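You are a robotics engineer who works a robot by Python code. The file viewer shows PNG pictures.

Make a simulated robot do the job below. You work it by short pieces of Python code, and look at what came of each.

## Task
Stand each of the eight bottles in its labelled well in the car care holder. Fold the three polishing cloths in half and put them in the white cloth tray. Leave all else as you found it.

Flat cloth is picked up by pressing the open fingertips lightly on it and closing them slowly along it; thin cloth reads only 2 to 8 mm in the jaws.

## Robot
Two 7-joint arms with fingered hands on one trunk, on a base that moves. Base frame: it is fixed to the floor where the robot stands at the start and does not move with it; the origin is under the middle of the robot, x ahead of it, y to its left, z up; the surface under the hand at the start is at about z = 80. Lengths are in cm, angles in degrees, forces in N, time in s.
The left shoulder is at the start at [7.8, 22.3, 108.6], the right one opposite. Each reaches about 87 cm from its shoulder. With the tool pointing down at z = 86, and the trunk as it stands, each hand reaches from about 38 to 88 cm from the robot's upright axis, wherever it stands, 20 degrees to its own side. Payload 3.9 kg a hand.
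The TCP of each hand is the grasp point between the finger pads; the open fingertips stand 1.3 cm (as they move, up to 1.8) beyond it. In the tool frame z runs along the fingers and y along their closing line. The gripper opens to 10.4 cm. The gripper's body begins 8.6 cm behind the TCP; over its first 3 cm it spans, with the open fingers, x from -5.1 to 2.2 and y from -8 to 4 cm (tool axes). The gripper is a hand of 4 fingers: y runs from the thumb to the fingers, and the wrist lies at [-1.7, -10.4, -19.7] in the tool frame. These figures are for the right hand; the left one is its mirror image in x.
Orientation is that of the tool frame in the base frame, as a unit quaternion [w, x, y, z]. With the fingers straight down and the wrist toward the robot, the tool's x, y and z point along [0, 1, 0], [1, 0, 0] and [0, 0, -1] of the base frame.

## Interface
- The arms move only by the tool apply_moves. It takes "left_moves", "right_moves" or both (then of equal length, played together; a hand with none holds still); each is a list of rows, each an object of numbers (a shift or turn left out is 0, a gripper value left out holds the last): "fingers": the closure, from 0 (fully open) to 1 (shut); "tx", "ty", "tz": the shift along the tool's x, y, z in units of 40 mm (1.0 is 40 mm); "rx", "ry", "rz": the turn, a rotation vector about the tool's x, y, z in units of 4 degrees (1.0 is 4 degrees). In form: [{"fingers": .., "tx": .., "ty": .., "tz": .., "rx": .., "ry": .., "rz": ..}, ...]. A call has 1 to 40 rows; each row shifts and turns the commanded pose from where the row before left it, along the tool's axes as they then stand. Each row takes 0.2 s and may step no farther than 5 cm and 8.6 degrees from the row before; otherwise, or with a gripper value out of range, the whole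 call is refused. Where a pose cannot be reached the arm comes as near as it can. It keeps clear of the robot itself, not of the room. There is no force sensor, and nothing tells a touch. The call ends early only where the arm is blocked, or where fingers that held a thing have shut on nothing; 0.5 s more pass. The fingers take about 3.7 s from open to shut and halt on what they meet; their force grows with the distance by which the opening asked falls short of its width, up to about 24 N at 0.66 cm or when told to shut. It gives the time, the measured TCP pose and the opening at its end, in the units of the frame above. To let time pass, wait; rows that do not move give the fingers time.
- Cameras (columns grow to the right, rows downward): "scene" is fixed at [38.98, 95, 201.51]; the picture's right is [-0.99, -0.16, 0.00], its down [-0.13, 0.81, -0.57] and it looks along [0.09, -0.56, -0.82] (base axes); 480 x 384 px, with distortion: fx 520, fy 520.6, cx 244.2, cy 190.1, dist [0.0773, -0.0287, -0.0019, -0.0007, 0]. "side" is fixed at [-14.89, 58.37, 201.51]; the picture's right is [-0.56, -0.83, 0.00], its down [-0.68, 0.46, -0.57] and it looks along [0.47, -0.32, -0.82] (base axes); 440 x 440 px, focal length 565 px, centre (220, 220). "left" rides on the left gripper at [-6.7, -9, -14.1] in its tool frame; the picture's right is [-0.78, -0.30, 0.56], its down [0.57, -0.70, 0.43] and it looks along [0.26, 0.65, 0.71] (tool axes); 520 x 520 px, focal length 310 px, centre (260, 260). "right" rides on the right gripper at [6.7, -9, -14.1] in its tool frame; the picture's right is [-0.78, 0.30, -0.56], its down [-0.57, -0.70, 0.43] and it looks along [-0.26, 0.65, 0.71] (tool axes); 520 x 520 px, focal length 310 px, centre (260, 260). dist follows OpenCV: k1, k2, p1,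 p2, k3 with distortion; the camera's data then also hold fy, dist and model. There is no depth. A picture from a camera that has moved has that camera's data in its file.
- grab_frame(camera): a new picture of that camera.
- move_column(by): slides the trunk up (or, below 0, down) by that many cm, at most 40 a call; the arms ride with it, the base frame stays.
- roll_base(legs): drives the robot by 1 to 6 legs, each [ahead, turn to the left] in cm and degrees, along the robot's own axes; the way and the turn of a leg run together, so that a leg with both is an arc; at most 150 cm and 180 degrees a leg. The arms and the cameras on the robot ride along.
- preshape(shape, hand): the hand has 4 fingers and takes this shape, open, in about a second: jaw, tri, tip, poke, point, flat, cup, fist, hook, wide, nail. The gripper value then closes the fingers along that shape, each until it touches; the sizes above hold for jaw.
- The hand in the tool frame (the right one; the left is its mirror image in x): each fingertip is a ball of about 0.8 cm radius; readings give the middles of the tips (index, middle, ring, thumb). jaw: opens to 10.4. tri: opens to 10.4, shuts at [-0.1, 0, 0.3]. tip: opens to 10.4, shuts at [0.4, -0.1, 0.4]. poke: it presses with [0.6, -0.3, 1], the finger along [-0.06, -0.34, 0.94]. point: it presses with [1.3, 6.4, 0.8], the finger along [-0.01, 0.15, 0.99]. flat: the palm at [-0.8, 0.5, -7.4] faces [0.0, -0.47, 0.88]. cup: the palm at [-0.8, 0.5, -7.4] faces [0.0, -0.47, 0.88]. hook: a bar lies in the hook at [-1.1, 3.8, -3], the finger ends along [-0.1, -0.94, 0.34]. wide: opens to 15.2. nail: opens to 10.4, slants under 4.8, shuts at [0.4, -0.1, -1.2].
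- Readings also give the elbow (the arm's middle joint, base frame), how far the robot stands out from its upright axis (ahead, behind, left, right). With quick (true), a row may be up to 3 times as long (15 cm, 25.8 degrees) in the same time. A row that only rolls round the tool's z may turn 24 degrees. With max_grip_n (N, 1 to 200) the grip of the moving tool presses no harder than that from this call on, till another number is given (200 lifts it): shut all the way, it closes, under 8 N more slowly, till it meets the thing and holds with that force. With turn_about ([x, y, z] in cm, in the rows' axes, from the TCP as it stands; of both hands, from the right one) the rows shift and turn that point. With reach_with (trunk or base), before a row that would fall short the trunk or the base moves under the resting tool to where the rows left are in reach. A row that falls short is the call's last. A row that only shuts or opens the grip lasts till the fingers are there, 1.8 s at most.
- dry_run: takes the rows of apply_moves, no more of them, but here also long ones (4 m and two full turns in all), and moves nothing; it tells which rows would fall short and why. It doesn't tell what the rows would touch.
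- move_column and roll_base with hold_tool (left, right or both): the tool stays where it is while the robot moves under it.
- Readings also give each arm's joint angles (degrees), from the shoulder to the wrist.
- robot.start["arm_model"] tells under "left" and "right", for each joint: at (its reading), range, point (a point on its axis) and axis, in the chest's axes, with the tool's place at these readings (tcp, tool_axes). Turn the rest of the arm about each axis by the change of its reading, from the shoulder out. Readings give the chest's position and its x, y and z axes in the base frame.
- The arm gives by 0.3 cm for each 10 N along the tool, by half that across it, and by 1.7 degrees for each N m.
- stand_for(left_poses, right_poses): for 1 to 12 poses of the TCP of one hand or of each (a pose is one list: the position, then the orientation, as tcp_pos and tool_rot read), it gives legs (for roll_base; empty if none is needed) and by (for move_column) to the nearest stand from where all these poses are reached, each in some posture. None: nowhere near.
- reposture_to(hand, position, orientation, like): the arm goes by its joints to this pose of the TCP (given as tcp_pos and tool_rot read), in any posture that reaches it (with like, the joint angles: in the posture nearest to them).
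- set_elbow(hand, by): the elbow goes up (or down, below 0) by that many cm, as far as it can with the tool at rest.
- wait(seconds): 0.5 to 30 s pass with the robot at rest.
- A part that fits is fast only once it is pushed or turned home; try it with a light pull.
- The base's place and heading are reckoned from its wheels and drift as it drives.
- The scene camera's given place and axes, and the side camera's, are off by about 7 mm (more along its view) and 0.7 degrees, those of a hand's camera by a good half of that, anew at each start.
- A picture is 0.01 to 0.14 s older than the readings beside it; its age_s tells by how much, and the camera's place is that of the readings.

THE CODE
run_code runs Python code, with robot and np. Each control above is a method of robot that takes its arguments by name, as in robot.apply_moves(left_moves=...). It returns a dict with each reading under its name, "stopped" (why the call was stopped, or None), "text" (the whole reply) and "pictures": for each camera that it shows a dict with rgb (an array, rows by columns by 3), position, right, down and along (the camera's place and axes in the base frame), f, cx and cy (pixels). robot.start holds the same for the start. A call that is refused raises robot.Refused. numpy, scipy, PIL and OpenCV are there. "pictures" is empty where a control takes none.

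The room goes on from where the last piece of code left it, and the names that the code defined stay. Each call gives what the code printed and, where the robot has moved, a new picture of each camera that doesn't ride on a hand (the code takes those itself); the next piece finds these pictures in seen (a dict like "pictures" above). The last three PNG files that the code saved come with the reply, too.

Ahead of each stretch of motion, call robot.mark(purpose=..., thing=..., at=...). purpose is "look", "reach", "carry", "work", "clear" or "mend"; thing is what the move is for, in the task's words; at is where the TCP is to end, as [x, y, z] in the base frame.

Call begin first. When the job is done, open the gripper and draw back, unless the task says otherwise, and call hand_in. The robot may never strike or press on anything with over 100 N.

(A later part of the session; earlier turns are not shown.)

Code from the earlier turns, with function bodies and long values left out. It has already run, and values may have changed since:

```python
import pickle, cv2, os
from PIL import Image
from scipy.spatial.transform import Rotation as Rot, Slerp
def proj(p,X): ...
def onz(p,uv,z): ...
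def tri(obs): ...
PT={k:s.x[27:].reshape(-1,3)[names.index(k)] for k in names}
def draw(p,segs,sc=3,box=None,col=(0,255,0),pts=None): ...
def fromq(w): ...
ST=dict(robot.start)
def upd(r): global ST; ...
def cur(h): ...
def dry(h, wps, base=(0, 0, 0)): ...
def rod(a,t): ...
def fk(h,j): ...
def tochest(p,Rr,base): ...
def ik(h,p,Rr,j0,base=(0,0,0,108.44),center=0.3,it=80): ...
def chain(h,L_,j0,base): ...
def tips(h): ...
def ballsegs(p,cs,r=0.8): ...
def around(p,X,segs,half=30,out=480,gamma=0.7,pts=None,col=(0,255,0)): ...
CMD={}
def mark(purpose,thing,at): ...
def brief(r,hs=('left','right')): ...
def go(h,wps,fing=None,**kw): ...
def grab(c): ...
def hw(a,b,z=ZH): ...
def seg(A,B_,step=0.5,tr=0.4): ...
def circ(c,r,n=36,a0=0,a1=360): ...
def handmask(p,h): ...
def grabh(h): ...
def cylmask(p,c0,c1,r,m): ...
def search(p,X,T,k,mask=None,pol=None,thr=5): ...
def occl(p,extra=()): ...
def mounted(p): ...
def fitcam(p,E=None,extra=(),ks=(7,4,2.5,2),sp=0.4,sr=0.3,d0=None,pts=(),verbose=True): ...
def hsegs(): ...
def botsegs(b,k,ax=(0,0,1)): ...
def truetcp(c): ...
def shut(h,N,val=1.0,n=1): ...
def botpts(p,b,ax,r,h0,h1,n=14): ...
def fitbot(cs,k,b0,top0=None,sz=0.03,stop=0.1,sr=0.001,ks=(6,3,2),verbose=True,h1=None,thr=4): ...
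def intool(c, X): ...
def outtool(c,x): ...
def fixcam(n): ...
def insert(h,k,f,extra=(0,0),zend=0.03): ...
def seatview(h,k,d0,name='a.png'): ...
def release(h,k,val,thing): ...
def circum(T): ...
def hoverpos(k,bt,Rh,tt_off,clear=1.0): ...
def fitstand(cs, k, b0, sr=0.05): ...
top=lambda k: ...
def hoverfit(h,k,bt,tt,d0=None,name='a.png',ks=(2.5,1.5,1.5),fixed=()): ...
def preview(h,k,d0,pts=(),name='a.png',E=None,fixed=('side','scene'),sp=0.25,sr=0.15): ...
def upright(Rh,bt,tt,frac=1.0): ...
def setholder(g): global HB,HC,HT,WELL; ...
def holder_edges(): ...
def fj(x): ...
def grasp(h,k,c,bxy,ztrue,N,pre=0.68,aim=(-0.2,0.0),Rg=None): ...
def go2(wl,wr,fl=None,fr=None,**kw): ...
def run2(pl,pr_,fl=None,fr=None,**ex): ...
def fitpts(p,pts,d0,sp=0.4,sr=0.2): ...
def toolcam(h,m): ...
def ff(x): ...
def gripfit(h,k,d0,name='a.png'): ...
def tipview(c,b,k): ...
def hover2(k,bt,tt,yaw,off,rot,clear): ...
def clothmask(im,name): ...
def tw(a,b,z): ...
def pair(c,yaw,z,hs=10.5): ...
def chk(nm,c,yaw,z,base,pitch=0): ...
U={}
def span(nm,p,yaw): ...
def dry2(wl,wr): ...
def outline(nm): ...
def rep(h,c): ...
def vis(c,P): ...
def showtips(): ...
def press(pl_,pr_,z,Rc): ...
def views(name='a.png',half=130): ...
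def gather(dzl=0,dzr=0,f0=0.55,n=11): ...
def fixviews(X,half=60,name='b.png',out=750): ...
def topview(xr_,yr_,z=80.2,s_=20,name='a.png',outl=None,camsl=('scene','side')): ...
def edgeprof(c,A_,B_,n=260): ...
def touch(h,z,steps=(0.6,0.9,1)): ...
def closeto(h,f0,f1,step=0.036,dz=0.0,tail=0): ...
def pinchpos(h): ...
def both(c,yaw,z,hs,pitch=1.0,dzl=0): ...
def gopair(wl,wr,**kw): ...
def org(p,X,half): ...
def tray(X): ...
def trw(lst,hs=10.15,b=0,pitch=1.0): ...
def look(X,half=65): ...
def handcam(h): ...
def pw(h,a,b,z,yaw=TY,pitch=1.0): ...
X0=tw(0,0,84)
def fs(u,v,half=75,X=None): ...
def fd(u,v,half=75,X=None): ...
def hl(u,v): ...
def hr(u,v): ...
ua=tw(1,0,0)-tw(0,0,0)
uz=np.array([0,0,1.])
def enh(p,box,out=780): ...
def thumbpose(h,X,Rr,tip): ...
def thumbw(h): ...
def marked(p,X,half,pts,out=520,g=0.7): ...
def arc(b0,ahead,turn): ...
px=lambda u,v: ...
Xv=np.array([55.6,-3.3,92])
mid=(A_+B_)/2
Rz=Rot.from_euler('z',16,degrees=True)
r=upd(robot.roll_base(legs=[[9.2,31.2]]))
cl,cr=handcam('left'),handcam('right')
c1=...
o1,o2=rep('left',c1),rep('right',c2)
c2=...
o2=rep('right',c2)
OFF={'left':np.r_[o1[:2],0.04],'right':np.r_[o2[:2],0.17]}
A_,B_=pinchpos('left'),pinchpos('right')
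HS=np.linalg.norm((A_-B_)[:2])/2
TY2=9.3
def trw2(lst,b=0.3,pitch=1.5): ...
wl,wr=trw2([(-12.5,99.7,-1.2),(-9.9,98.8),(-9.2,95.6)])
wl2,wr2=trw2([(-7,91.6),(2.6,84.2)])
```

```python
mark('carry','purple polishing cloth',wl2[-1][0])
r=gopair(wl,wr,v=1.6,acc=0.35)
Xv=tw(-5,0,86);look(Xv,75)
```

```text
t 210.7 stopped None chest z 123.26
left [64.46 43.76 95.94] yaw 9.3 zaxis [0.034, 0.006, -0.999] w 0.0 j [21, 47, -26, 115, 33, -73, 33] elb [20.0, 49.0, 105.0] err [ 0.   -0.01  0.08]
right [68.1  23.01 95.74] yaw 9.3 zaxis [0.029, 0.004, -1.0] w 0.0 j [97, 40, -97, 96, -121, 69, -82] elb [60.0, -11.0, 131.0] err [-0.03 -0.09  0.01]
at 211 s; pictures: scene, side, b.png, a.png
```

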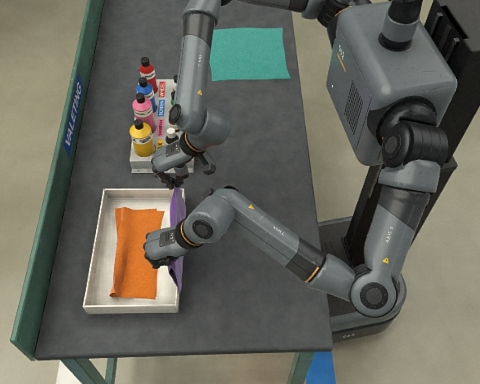

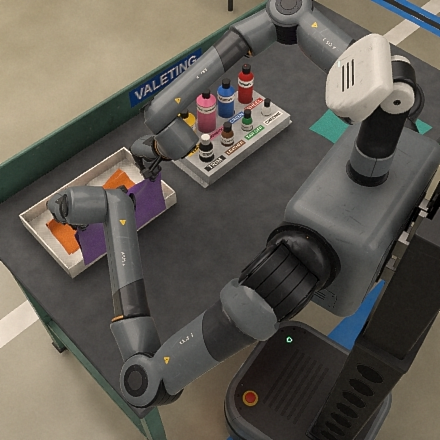

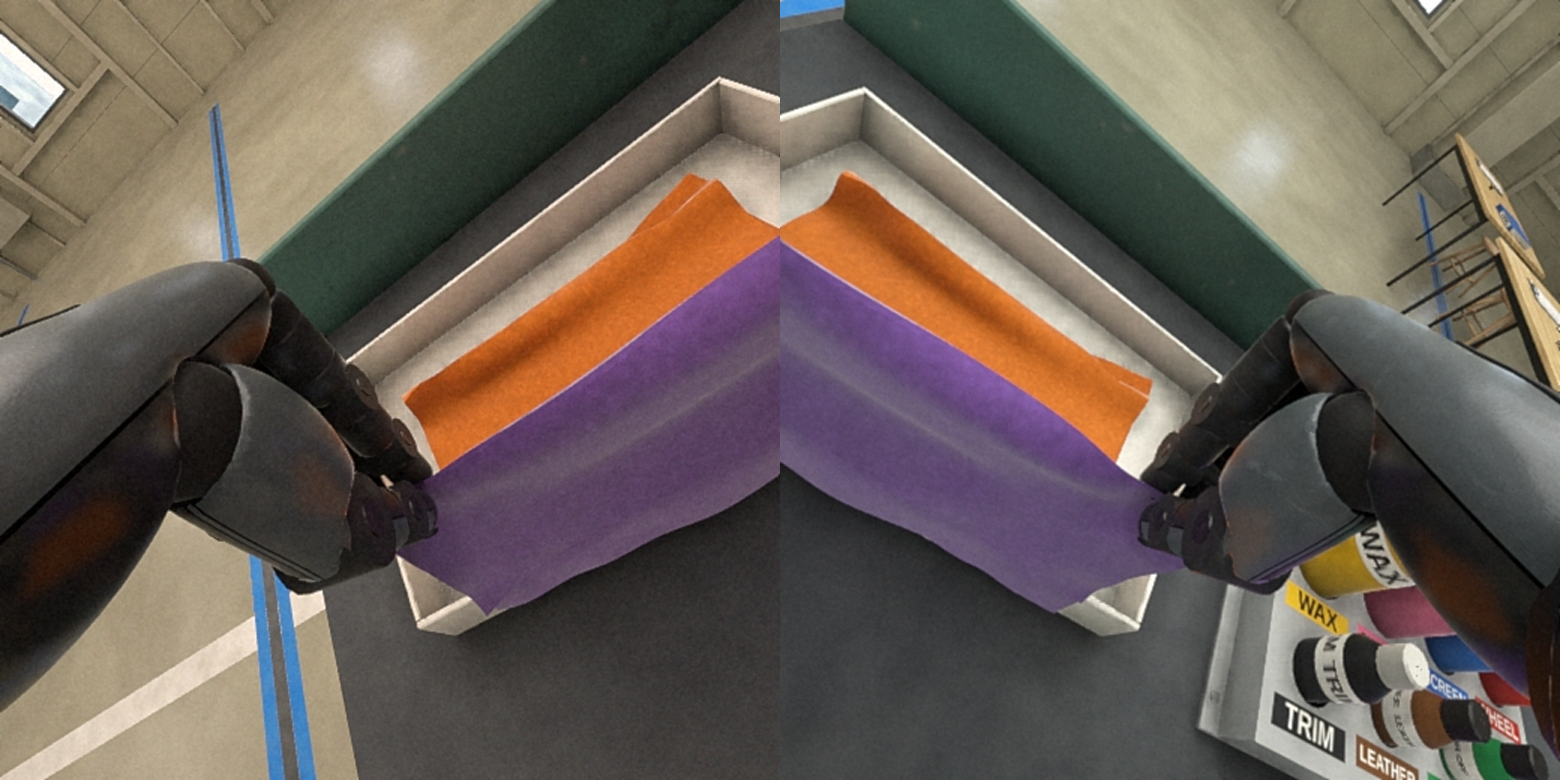

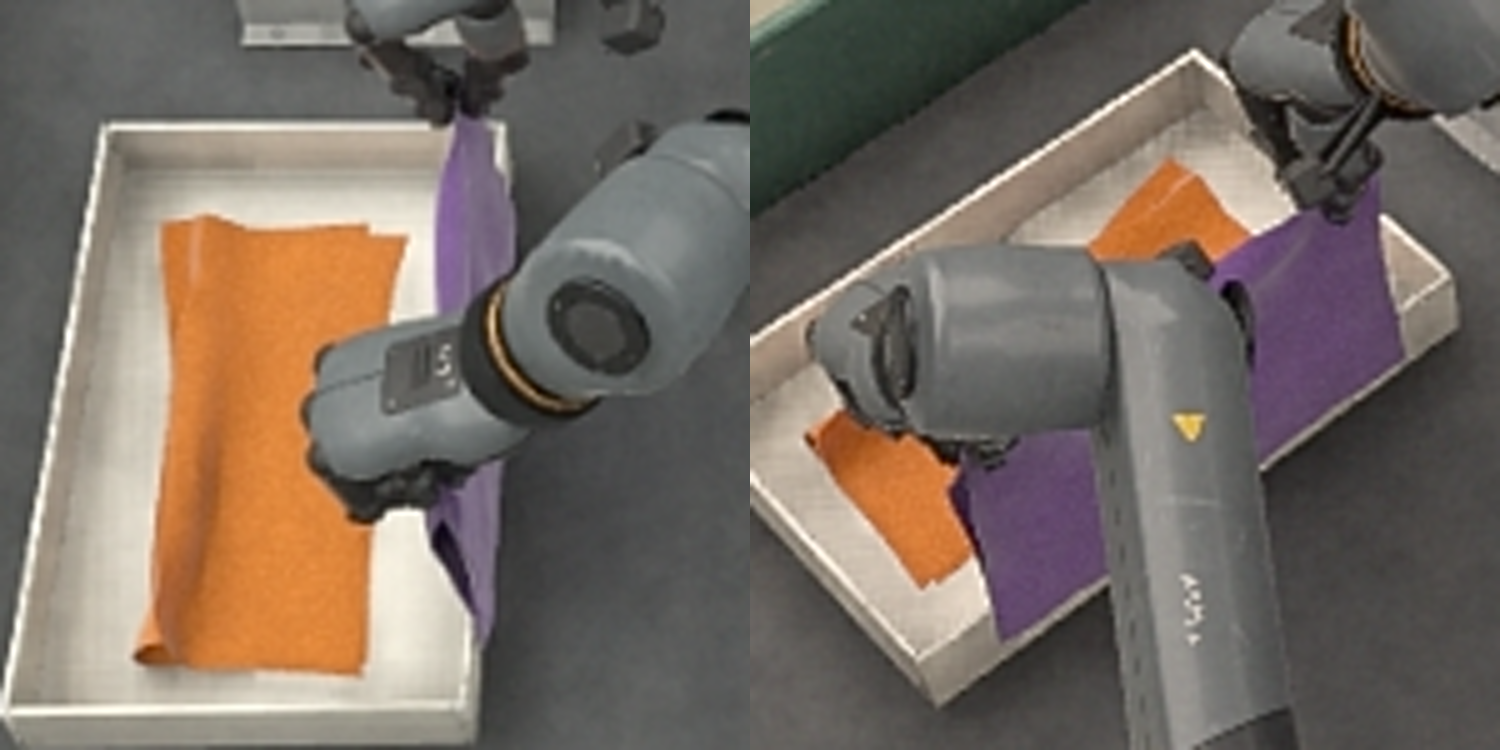

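```python
wl,wr=trw2([(-8.4,97.6),(-7.4,99.0),(-7.3,98.2),(-8.2,95.4)])
mark('carry','purple polishing cloth',wl2[-1][0])
r=gopair(wl,wr,v=0.9,acc=0.3,smooth=4)
look(Xv,75)
```

```text
t 214.1 stopped None chest z 123.26
left [65.5  43.92 95.76] yaw 9.3 zaxis [0.034, 0.006, -0.999] w 0.0 j [23, 46, -26, 113, 33, -73, 33] elb [21.0, 49.0, 105.0] err [ 0.06 -0.02  0.1 ]
right [69.11 23.15 95.57] yaw 9.3 zaxis [0.029, 0.007, -1.0] w 0.0 j [96, 39, -97, 94, -121, 68, -83] elb [60.0, -11.0, 130.0] err [-0.   -0.12  0.04]
at 215 s; pictures: scene, side, b.png, a.png
```

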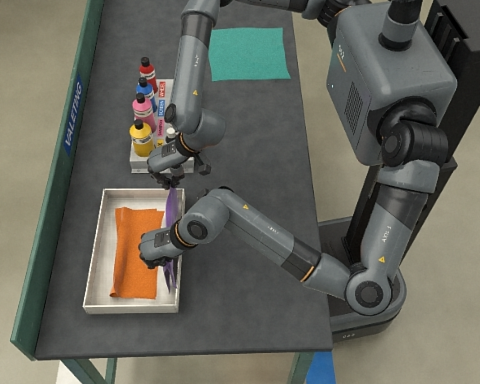

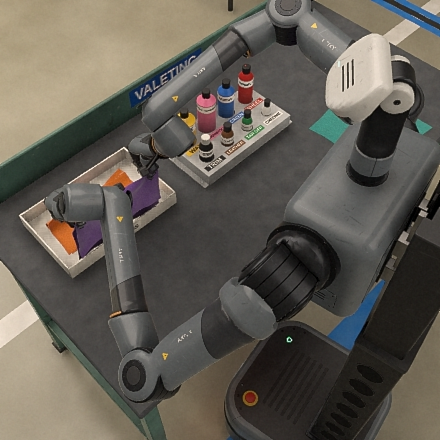

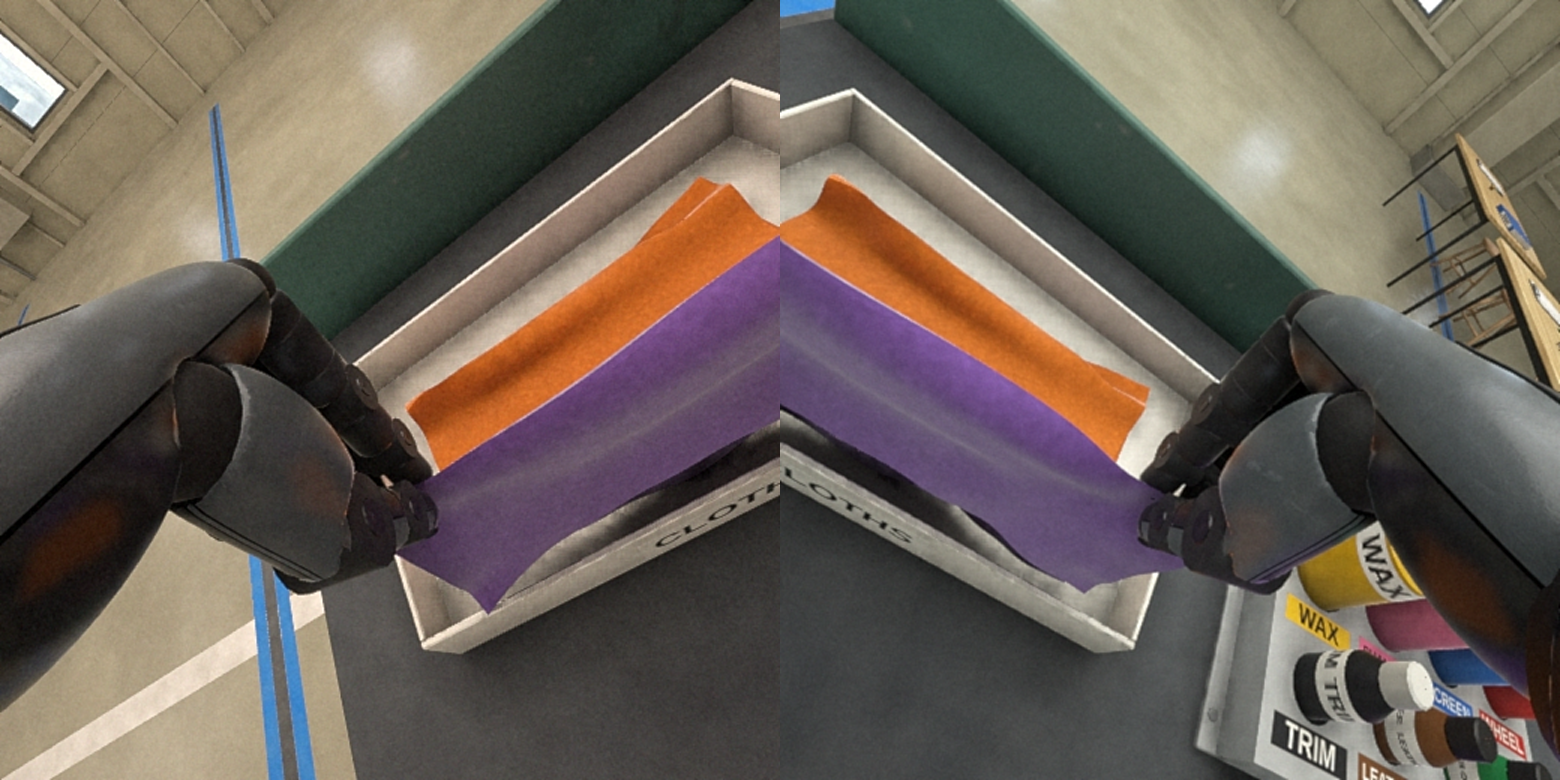

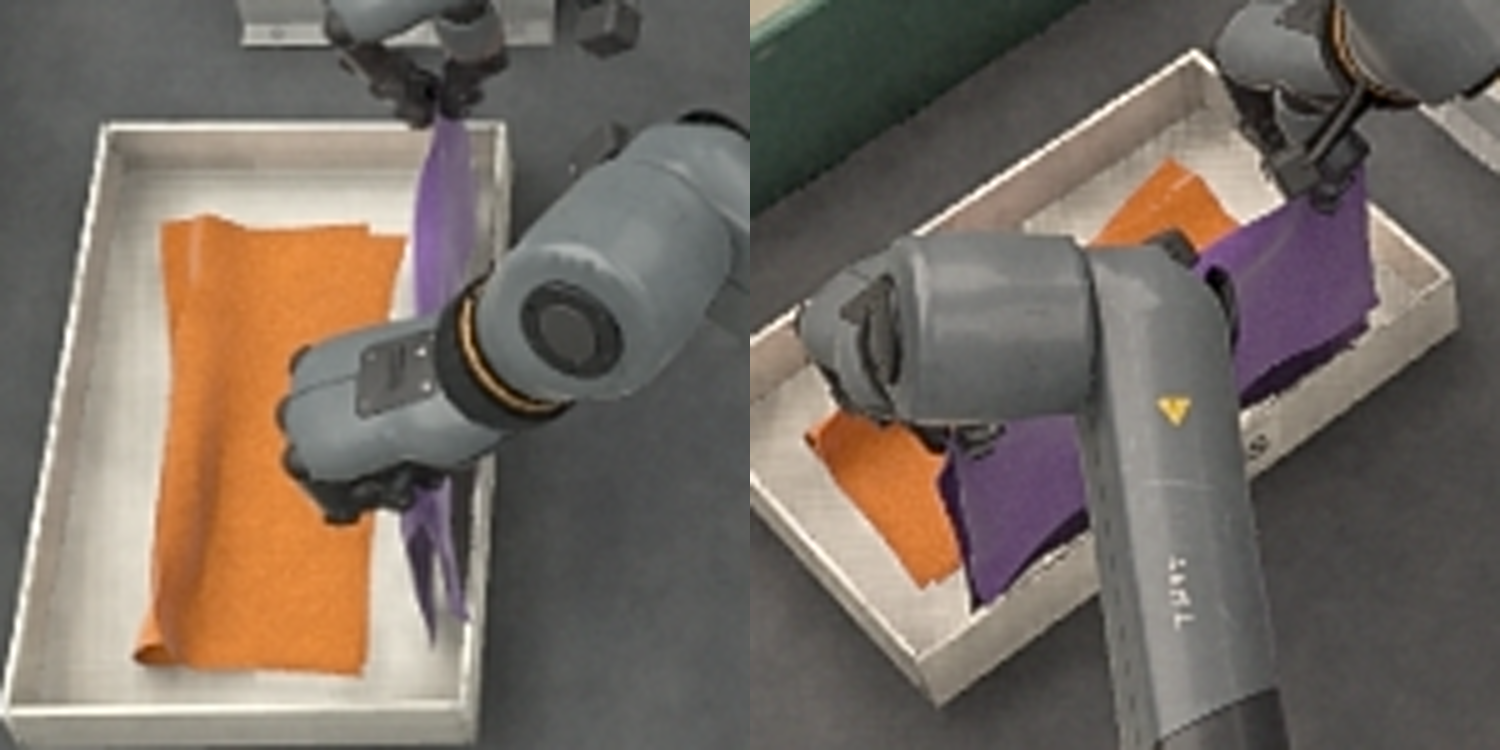

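```python
wl,wr=trw2([(-7.8,94.4),(-5.6,91.8),(-2.4,89.0),(0.8,86.7),(2.9,85.0)])
r=gopair(wl,wr,v=1.1,acc=0.35)
Xv=X0;look(Xv,75)
```

```text
t 218.9 stopped None chest z 123.26
left [76.4  45.85 85.35] yaw 9.4 zaxis [0.029, 0.004, -1.0] w 0.0 j [37, 31, -36, 75, 31, -54, 25] elb [30.0, 44.0, 105.0] err [ 0.03 -0.04  0.09]
right [80.04 25.06 85.17] yaw 9.3 zaxis [0.029, 0.004, -1.0] w 0.0 j [84, 26, -98, 60, -122, 52, -98] elb [60.0, -6.0, 122.0] err [ 0.   -0.16  0.04]
at 219 s; pictures: scene, side, b.png, a.png
```

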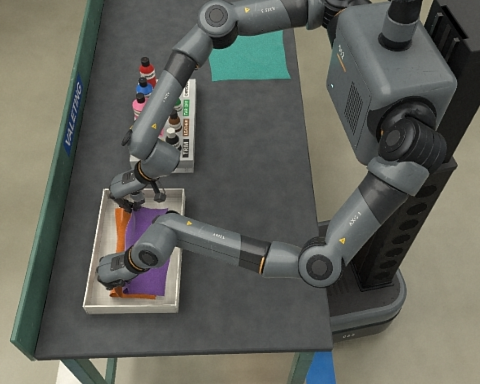

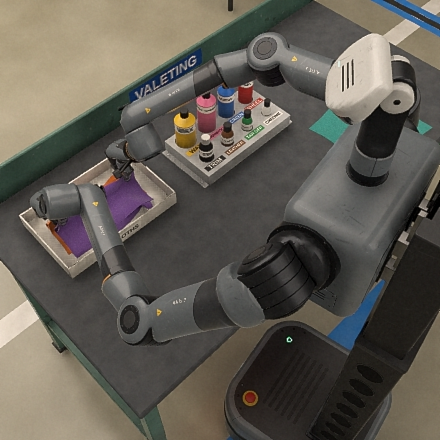

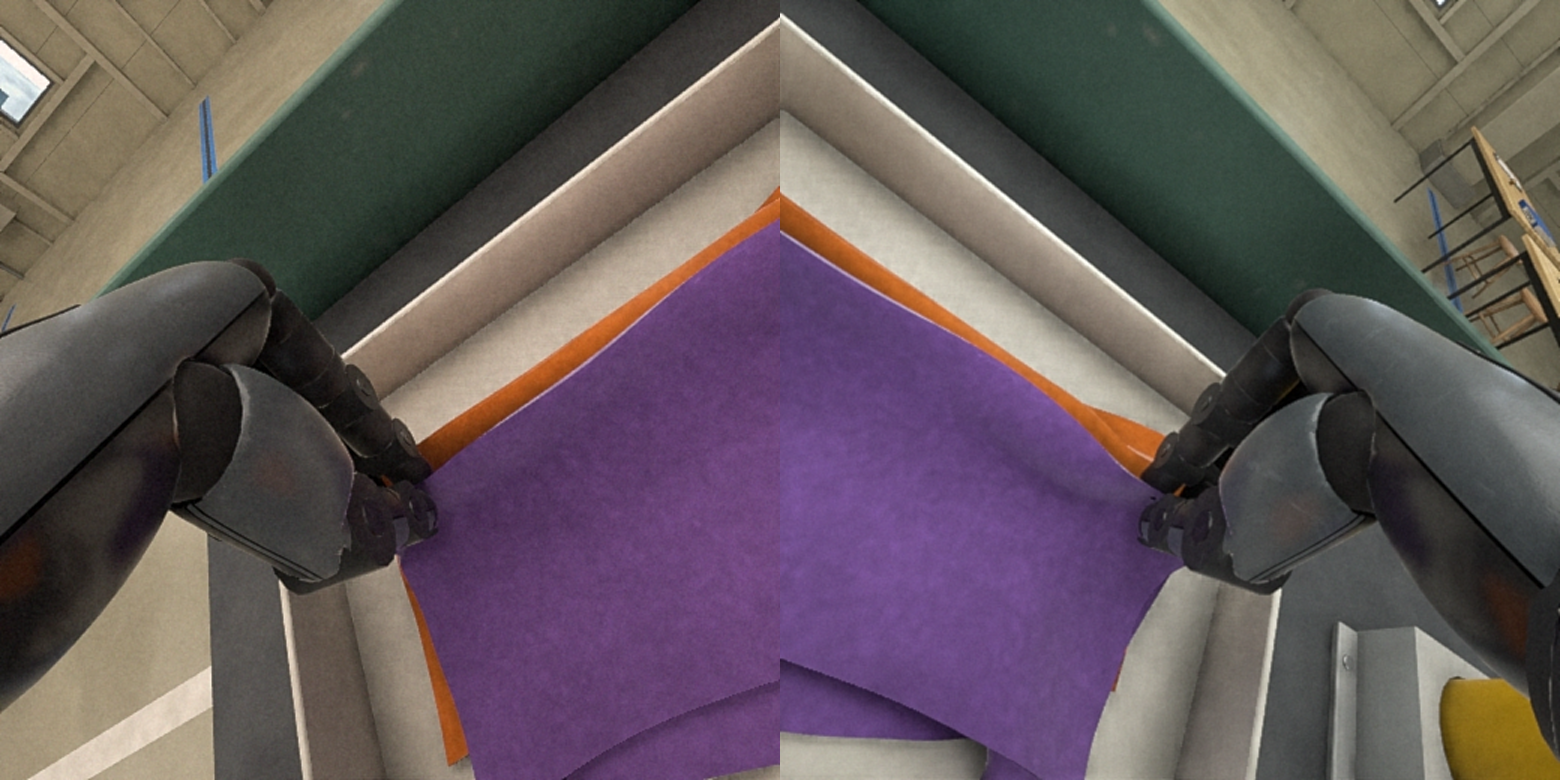

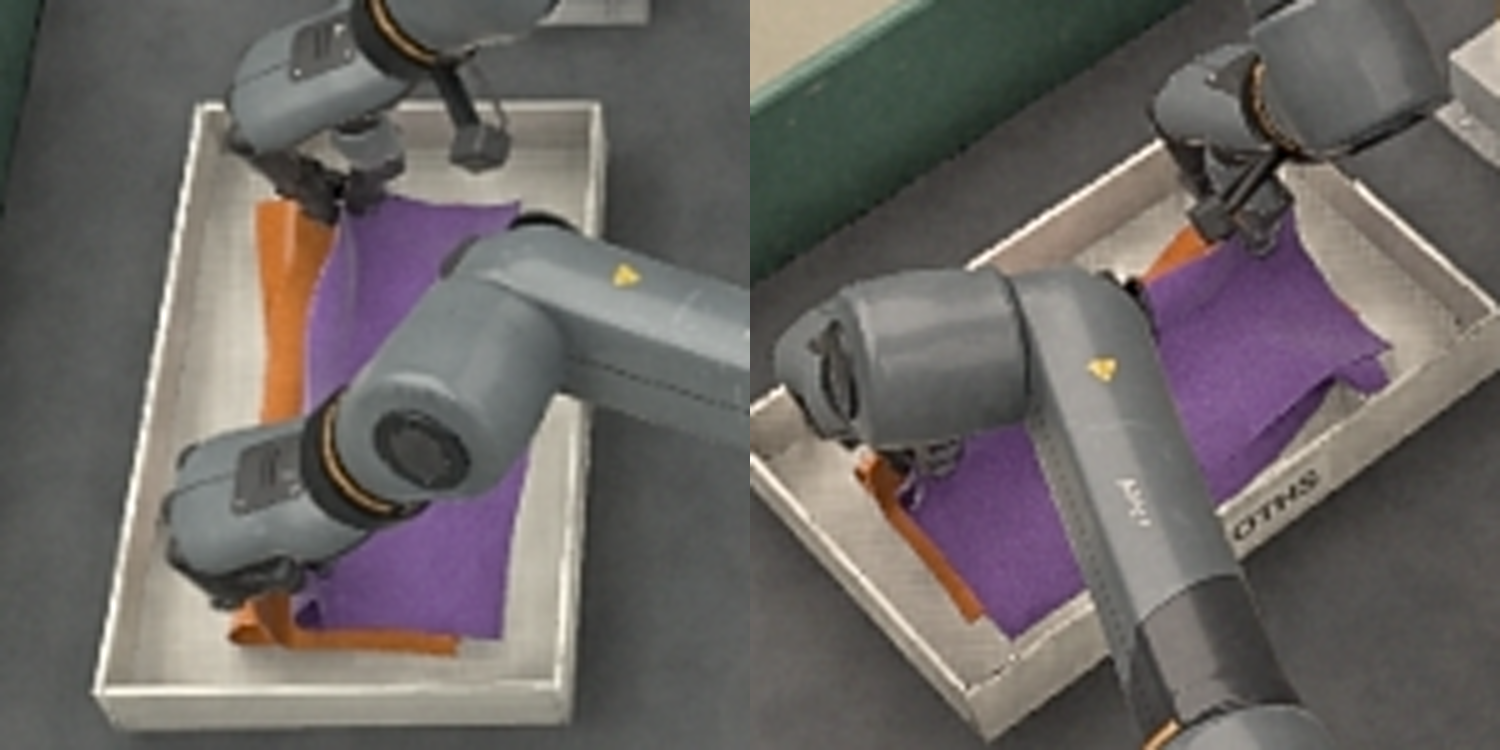

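```python
cs,cd=fixcam('scene'),fixcam('side');cl,cr=handcam('left'),handcam('right')
Xa=tw(-6,-8,82);Xb=tw(-5,11,82)
Image.fromarray(np.hstack([around(cd,Xa,[],25,750,gamma=0.6),around(cd,Xb,[],25,750,gamma=0.6)])).save('a.png')
Image.fromarray(np.hstack([around(cs,Xb,[],25,750,gamma=0.6),cv2.resize((255*(np.asarray(cr['rgb'])[260:520,0:260]/255.)**0.6).astype(np.uint8),(750,750),interpolation=cv2.INTER_CUBIC)])).save('b.png')
for nm,ob in dict(NR=[fs(521,202),fd(1393,347)],NL=[fs(503,639),fd(1011,640)]).items():
    X,res=tri(ob);print(nm,tray(X),res)
for z in(80.7,81.5): print('FR',tray(onz(*fd(1388,386),z)),tray(onz(*fd(1368,397),z)))
```

```text
NR [ -6.18 -12.41  81.11] [[0.1, 0.2], [0.1, -0.2]]
NL [-6.66 13.07 80.95] [[-0.0, -0.1], [-0.0, 0.1]]
FR [ -7.74 -10.65  80.7 ] [-7.54 -9.43 80.7 ]
FR [ -8.24 -10.32  81.5 ] [-8.05 -9.11 81.5 ]
at 219 s; pictures: a.png, b.png
```

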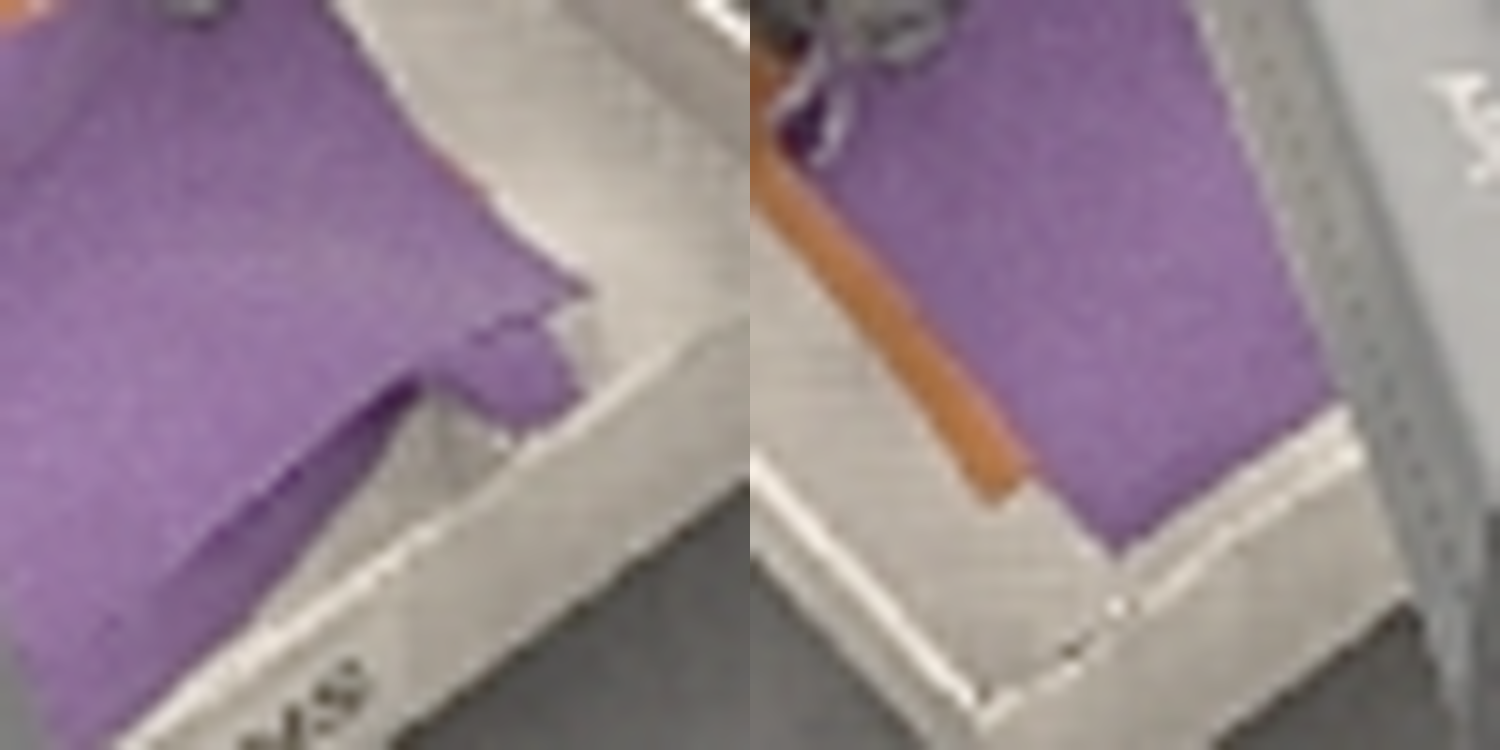

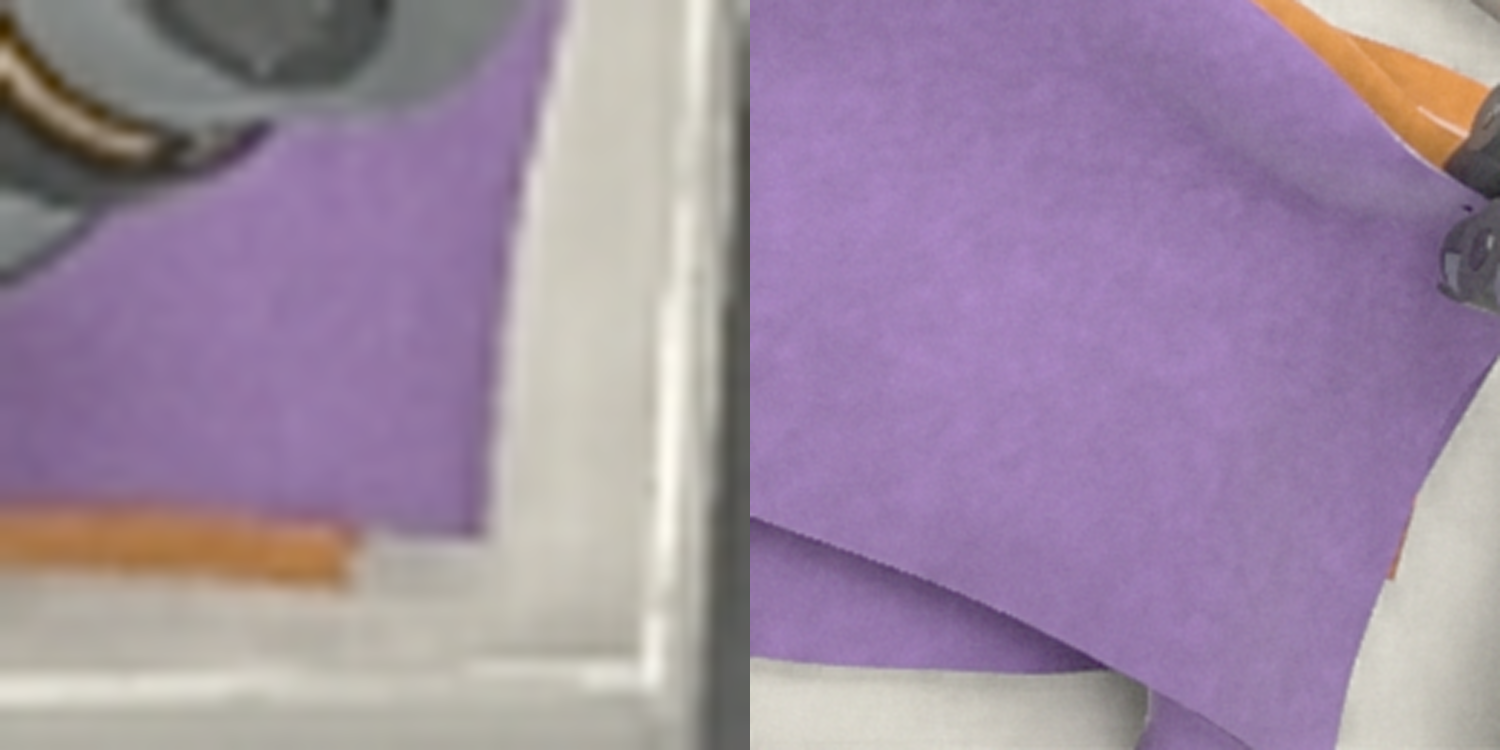

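```python
pl0,Rl=CMD['left'];pr0,Rr_=CMD['right']
d_=[(0.15,0.0),(0.35,0.1),(0.45,0.25),(0.5,0.5),(0.45,1.1),(0.2,2.1),(-0.5,3.3),(-1.7,4.3),(-3.0,4.9),(-4.0,5.2),(-4.4,5.3)]
PL=[(pl0+a_*ua+z_*uz,Rl) for a_,z_ in d_];PR=[(pr0+a_*ua+z_*uz,Rr_) for a_,z_ in d_]
mark('clear','purple polishing cloth',PR[-1][0])
r=run2(PL,PR,0.8,0.8)
showtips();look(X0,75)
```

```text
t 221.5 stopped None chest z 123.3
left [72.05 45.09 90.67] yaw 9.4 zaxis [0.031, 0.005, -1.0] w 2.15 j [32, 39, -33, 93, 32, -64, 29] elb [26.0, 47.0, 105.0] err [ 0.01 -0.03  0.11]
right [75.76 24.31 90.52] yaw 9.3 zaxis [0.031, 0.005, -1.0] w 2.18 j [90, 34, -98, 77, -122, 59, -91] elb [61.0, -9.0, 126.0] err [ 0.05 -0.14  0.09]
left [[-0.77, 1.79, 0.41], [1.13, 1.74, 0.4], [-0.02, -1.92, 0.32]] w 2.15
right [[0.82, 1.73, 0.44], [-1.09, 1.72, 0.41], [0.02, -1.9, 0.4]] w 2.18
at 222 s; pictures: scene, side, b.png, a.png
```

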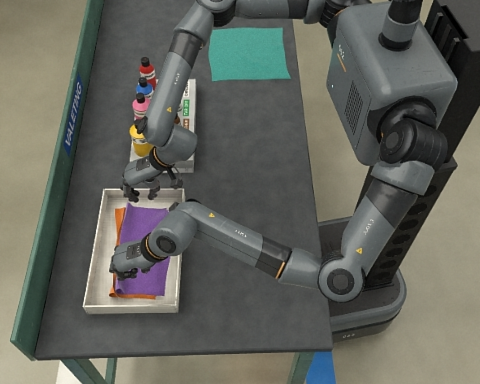

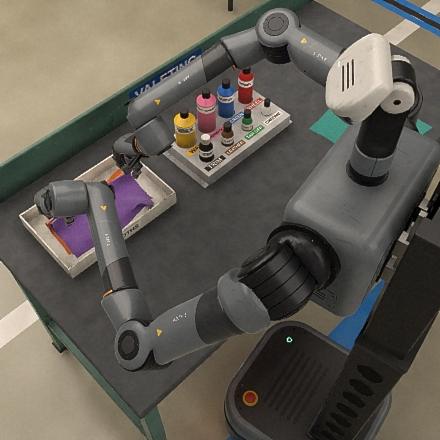

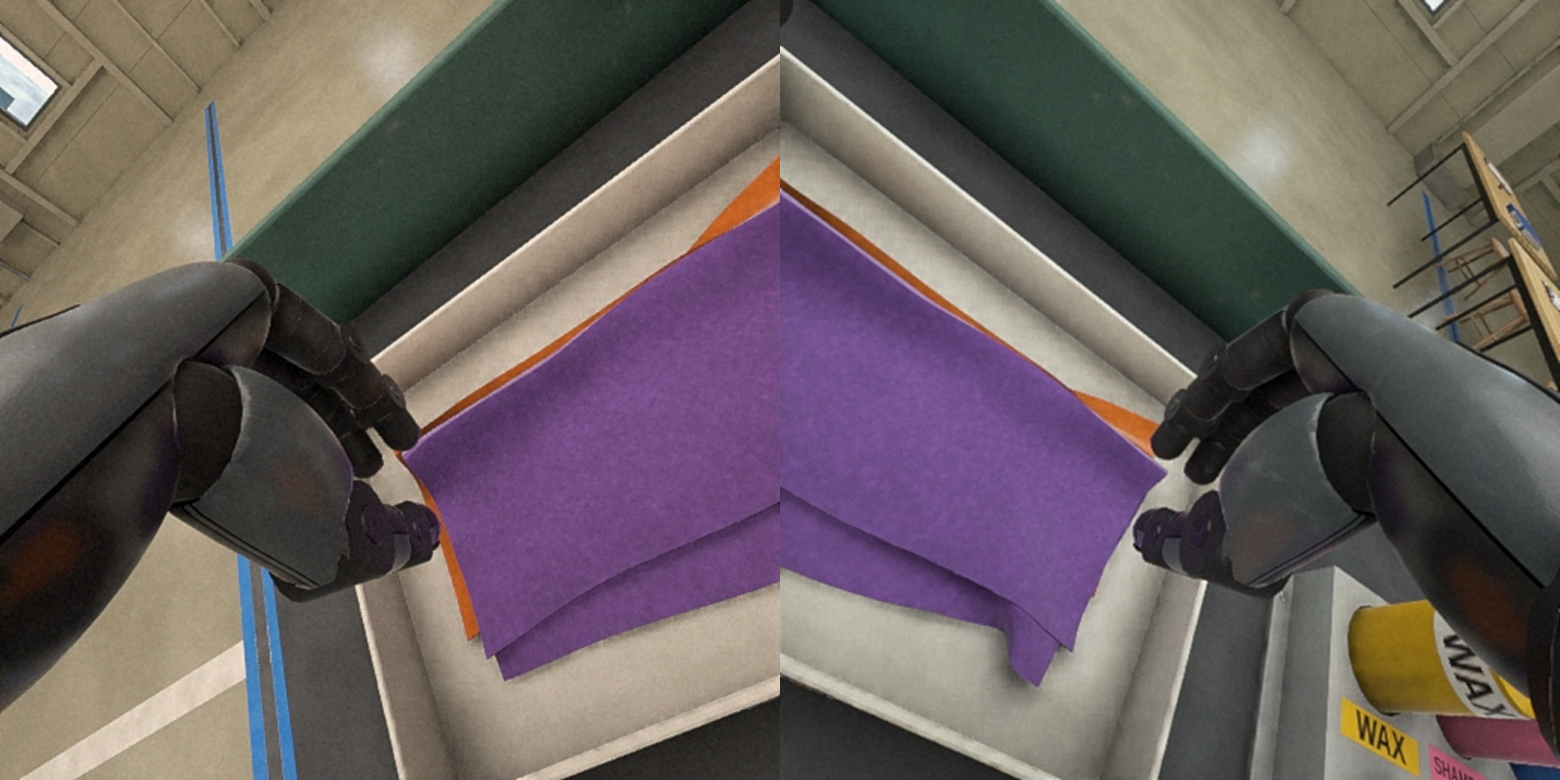

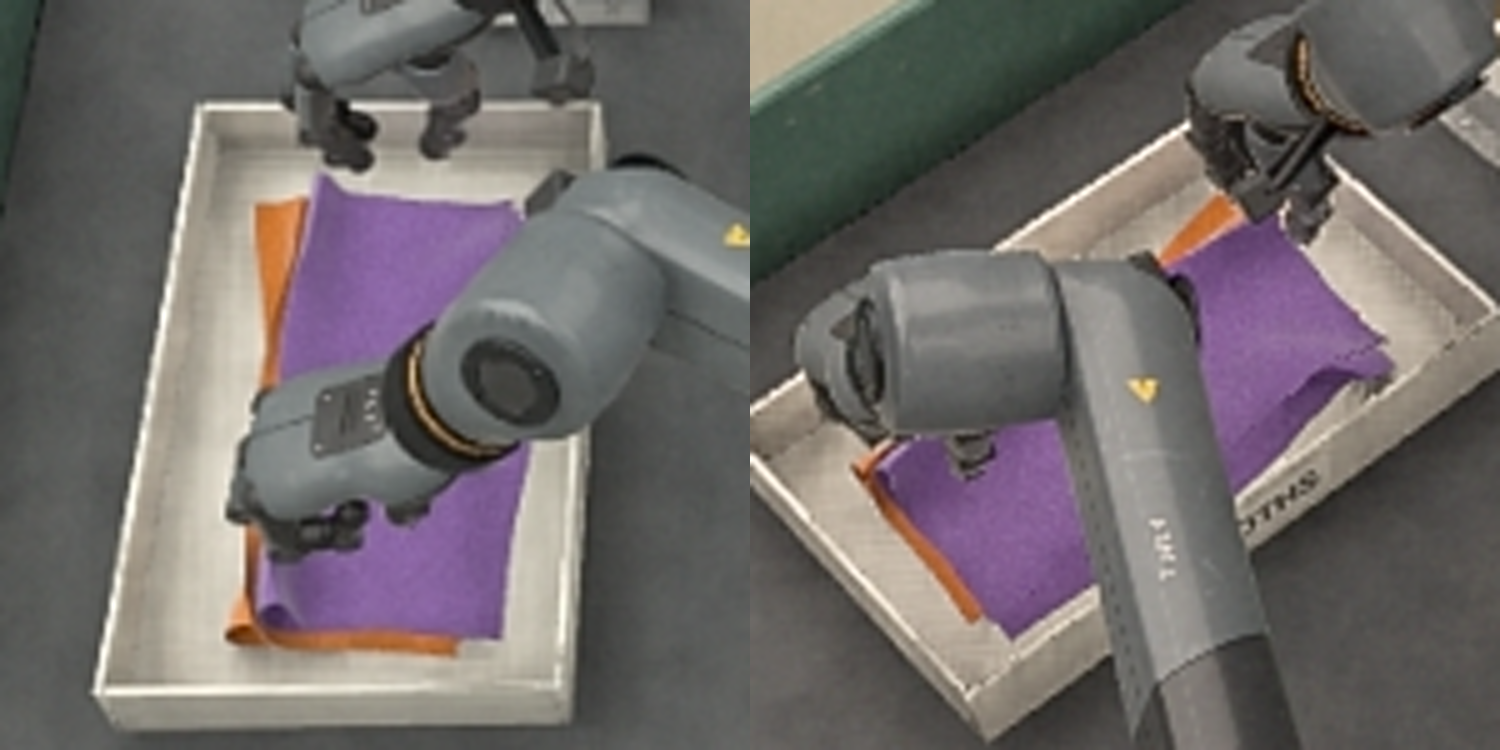

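```python
cs,cd=fixcam('scene'),fixcam('side');cl,cr=handcam('left'),handcam('right')
for nm,ob in dict(NR=[hr(1073,652),fs(516,202),fd(1387,342)],FR=[hr(1036,687),fd(1396,366)],NL=[hl(487,659),fs(484,638)],FL=[hl(506,681),fs(503,639),fd(1011,640)],rR=[hr(1167,473),fs(317,172)],rL=[hl(402,453),fs(264,604)],hump=[hr(1003,627),fd(1349,379)]).items():
    X,res=tri(ob);print(nm,tray(X),res)
for nm,o_ in dict(topmidL=hl(700,540),botmidL=hl(700,606),topmidR=hr(850,530),botmidR=hr(850,593)).items(): print(nm,[tray(onz(*o_,z)).round(1).tolist() for z in(80.9,81.6,82.3)])
```

```text
NR [ -5.83 -12.31  81.32] [[-1.0, 1.6], [-0.3, 0.1], [0.0, -0.2]]
FR [ -7.61 -11.32  81.6 ] [[1.4, 0.8], [-0.3, 0.3]]
NL [-5.61 13.33 81.74] [[1.7, 4.0], [-1.0, -0.1]]
FL [-6.53 13.1  80.95] [[2.9, 3.4], [-0.6, 0.0], [-0.5, -0.2]]
rR [  4.6  -13.19  83.14] [[2.0, -0.1], [0.2, 0.6]]
rL [ 4.43 12.42 84.49] [[0.1, 0.7], [-0.2, -0.1]]
hump [-6.11 -9.08 81.06] [[2.7, 2.7], [-0.9, 0.4]]
topmidL [[-4.9, 3.1, 80.9], [-5.0, 3.1, 81.6], [-5.2, 3.2, 82.3]]
botmidL [[-6.9, 4.6, 80.9], [-7.0, 4.6, 81.6], [-7.1, 4.6, 82.3]]
topmidR [[-5.4, -1.1, 80.9], [-5.5, -1.2, 81.6], [-5.7, -1.2, 82.3]]
botmidR [[-7.3, -2.6, 80.9], [-7.4, -2.6, 81.6], [-7.5, -2.6, 82.3]]
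at 222 s; pictures: none, as the robot has not moved
```

```python
G=outline('teal') if 'teal' in U else None;print(list(U.keys()))
topview((36,78),(-66,-24),s_=19,outl=G,z=80.3)
bx,by,hd=ST['robot x, y, heading']
for h_ in(-44,-52,-60):
    chk('teal',(57.8,-45.3),-78.5,81.3,(bx,by,h_,123.3),1.5)
    chk('  lift',(57.0,-43),-78.5,97,(bx,by,h_,123.3),1.5)
# local extent along the closing direction at each pinch column
ug=np.array([np.cos(np.radians(-78.5)),np.sin(np.radians(-78.5))]);vg=np.array([-ug[1],ug[0]])
Q=(G[:,:2]-[57.5,-45.3]);qa,qb=Q@ug,Q@vg
for b_ in(-10.2,-5,0,5,10.2):
    m=abs(qb-b_)<1.0;print(b_,qa[m&(qa<0)].mean().round(2),qa[m&(qa>0)].mean().round(2))
for a_ in(-10,-4.3,-1.4,1.4,4.3,10):
    m=abs(qa-a_)<1.0;print('a',a_,qb[m&(qb<0)].mean().round(2),qb[m&(qb>0)].mean().round(2))
```

```text
['orange', 'purple', 'teal']
teal (16.01, 3.02, -44, 123.3) l e0.0 m48 [52, 25, -62, 65, 48, -40, 18] el[59, 1, 108] | r e0.0 m29 [76, 44, -98, 88, -135, 69, -67] el[18, -46, 121]
  lift (16.01, 3.02, -44, 123.3) l e0.0 m54 [56, 39, -54, 90, 53, -59, 24] el[63, 5, 113] | r e0.0 m32 [87, 58, -89, 105, -123, 83, -74] el[13, -47, 129]
teal (16.01, 3.02, -52, 123.3) l e0.0 m60 [43, 37, -56, 76, 44, -42, 23] el[61, 2, 108] | r e0.0 m32 [80, 33, -100, 79, -132, 67, -71] el[17, -44, 121]
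  lift (16.01, 3.02, -52, 123.3) l e0.0 m45 [47, 50, -48, 99, 51, -60, 27] el[65, 5, 113] | r e0.0 m35 [91, 46, -91, 97, -122, 80, -77] el[13, -45, 129]
teal (16.01, 3.02, -60, 123.3) l e0.0 m59 [34, 47, -50, 85, 41, -42, 27] el[63, 2, 108] | r e0.0 m34 [82, 21, -100, 70, -130, 64, -77] el[16, -41, 120]
  lift (16.01, 3.02, -60, 123.3) l e0.0 m38 [36, 60, -39, 106, 51, -59, 30] el[66, 5, 113] | r e0.0 m37 [94, 34, -91, 89, -120, 78, -80] el[12, -43, 129]
-10.2 -13.24 13.0
-5 -13.26 13.29
0 -13.15 13.72
5 -12.83 13.72
10.2 -12.93 13.31
a -10 -12.84 13.18
a -4.3 -12.52 13.73
a -1.4 -12.59 13.99
a 1.4 -12.57 13.99
a 4.3 -12.41 13.7
a 10 -12.84 13.37
at 222 s; pictures: a.png
```

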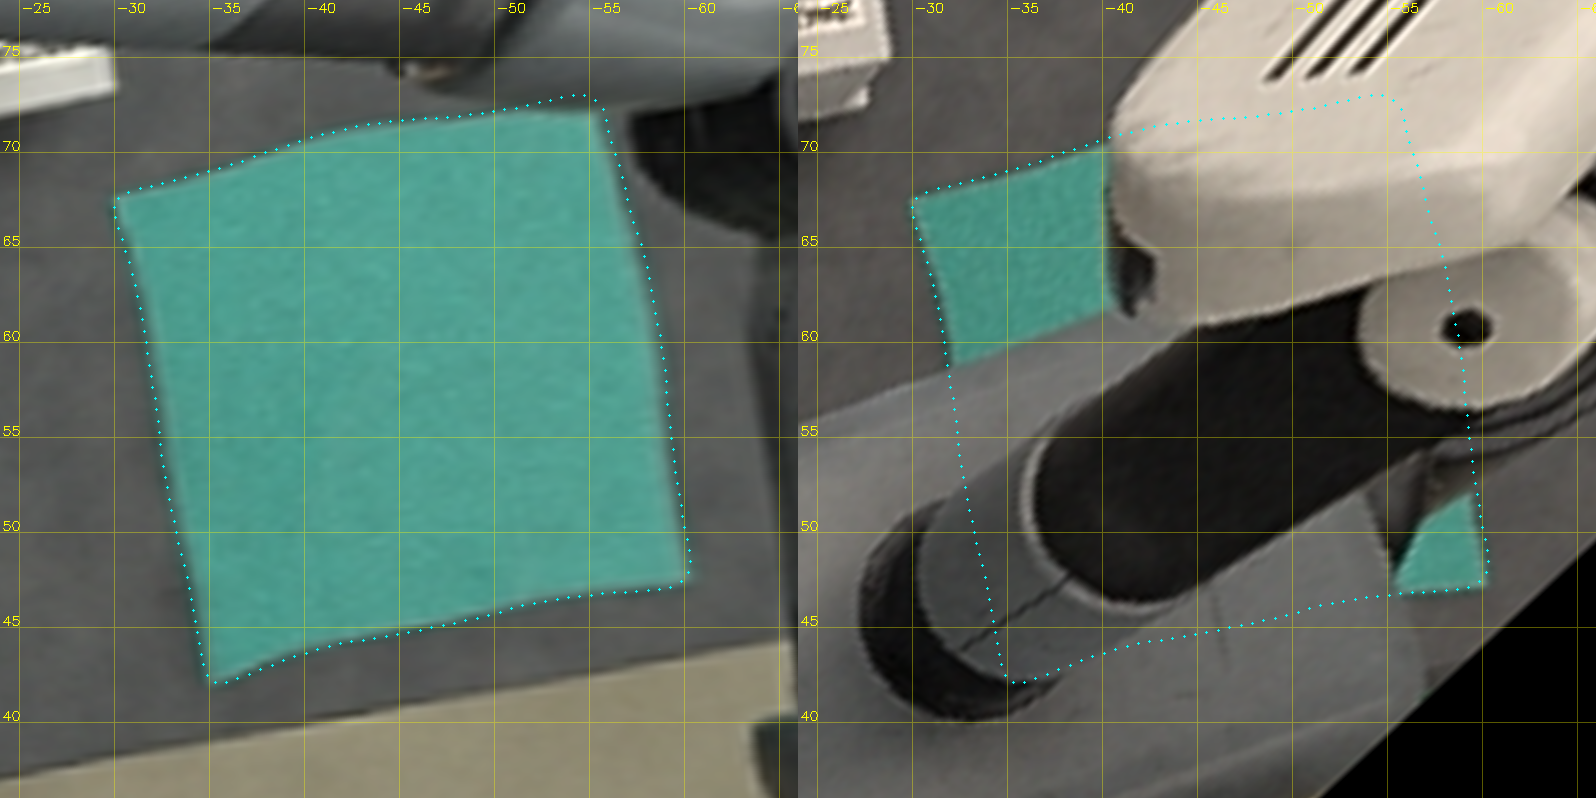

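```python
GC=np.array([58.17,-45.16]);GY=-79.4
uG=np.array([np.cos(np.radians(GY)),np.sin(np.radians(GY)),0])
e=both((60.0,23.0),6,95.0,10.2,1.5)
mark('clear','purple polishing cloth',e[0][0])
r=gopair([e[0]],[e[1]],v=2.6,acc=0.6,fl=0.6,fr=0.6)
Xv=X0;look(Xv,75)
pl_,pr_=pair(GC+2.89*uG[:2],GY,81.4,10.2)
mark('reach','teal polishing cloth',pl_)
r=upd(robot.roll_base(legs=[[0,-65]]));CMD['left']=cur('left');CMD['right']=cur('right');brief(r);print(ST['robot x, y, heading'])
Image.fromarray(np.hstack([draw(c_,[],1.5,pts=proj(c_,vis(c_,G))) for c_ in(handcam('left'),handcam('right'))])).save('c.png')
```

```text
t 224.2 stopped None chest z 123.3
left [59.67 33.32 95.36] yaw 6.2 zaxis [0.026, -0.001, -1.0] w 4.1 j [16, 43, -34, 130, 22, -80, 41] elb [19.0, 47.0, 103.0] err [-0.04 -0.08  0.1 ]
right [62.18 12.42 95.2 ] yaw 6.3 zaxis [0.029, 0.006, -1.0] w 4.13 j [97, 55, -100, 122, -127, 74, -69] elb [60.0, -19.0, 132.0] err [-0.03 -0.15  0.07]
t 227.5 stopped None chest z 123.3
left [ 62.39 -22.27  95.28] yaw -57.7 zaxis [0.014, -0.025, -1.0] w 4.1 j [16, 43, -34, 130, 22, -80, 41] elb [56.0, 21.0, 103.0] err [0. 0. 0.]
right [ 44.79 -33.87  95.24] yaw -57.6 zaxis [0.017, -0.022, -1.0] w 4.13 j [97, 55, -100, 122, -126, 75, -68] elb [16.0, -46.0, 132.0] err [0. 0. 0.]
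[16.21, 3.6, -43.2]
at 228 s; pictures: scene, side, b.png, a.png, c.png
```

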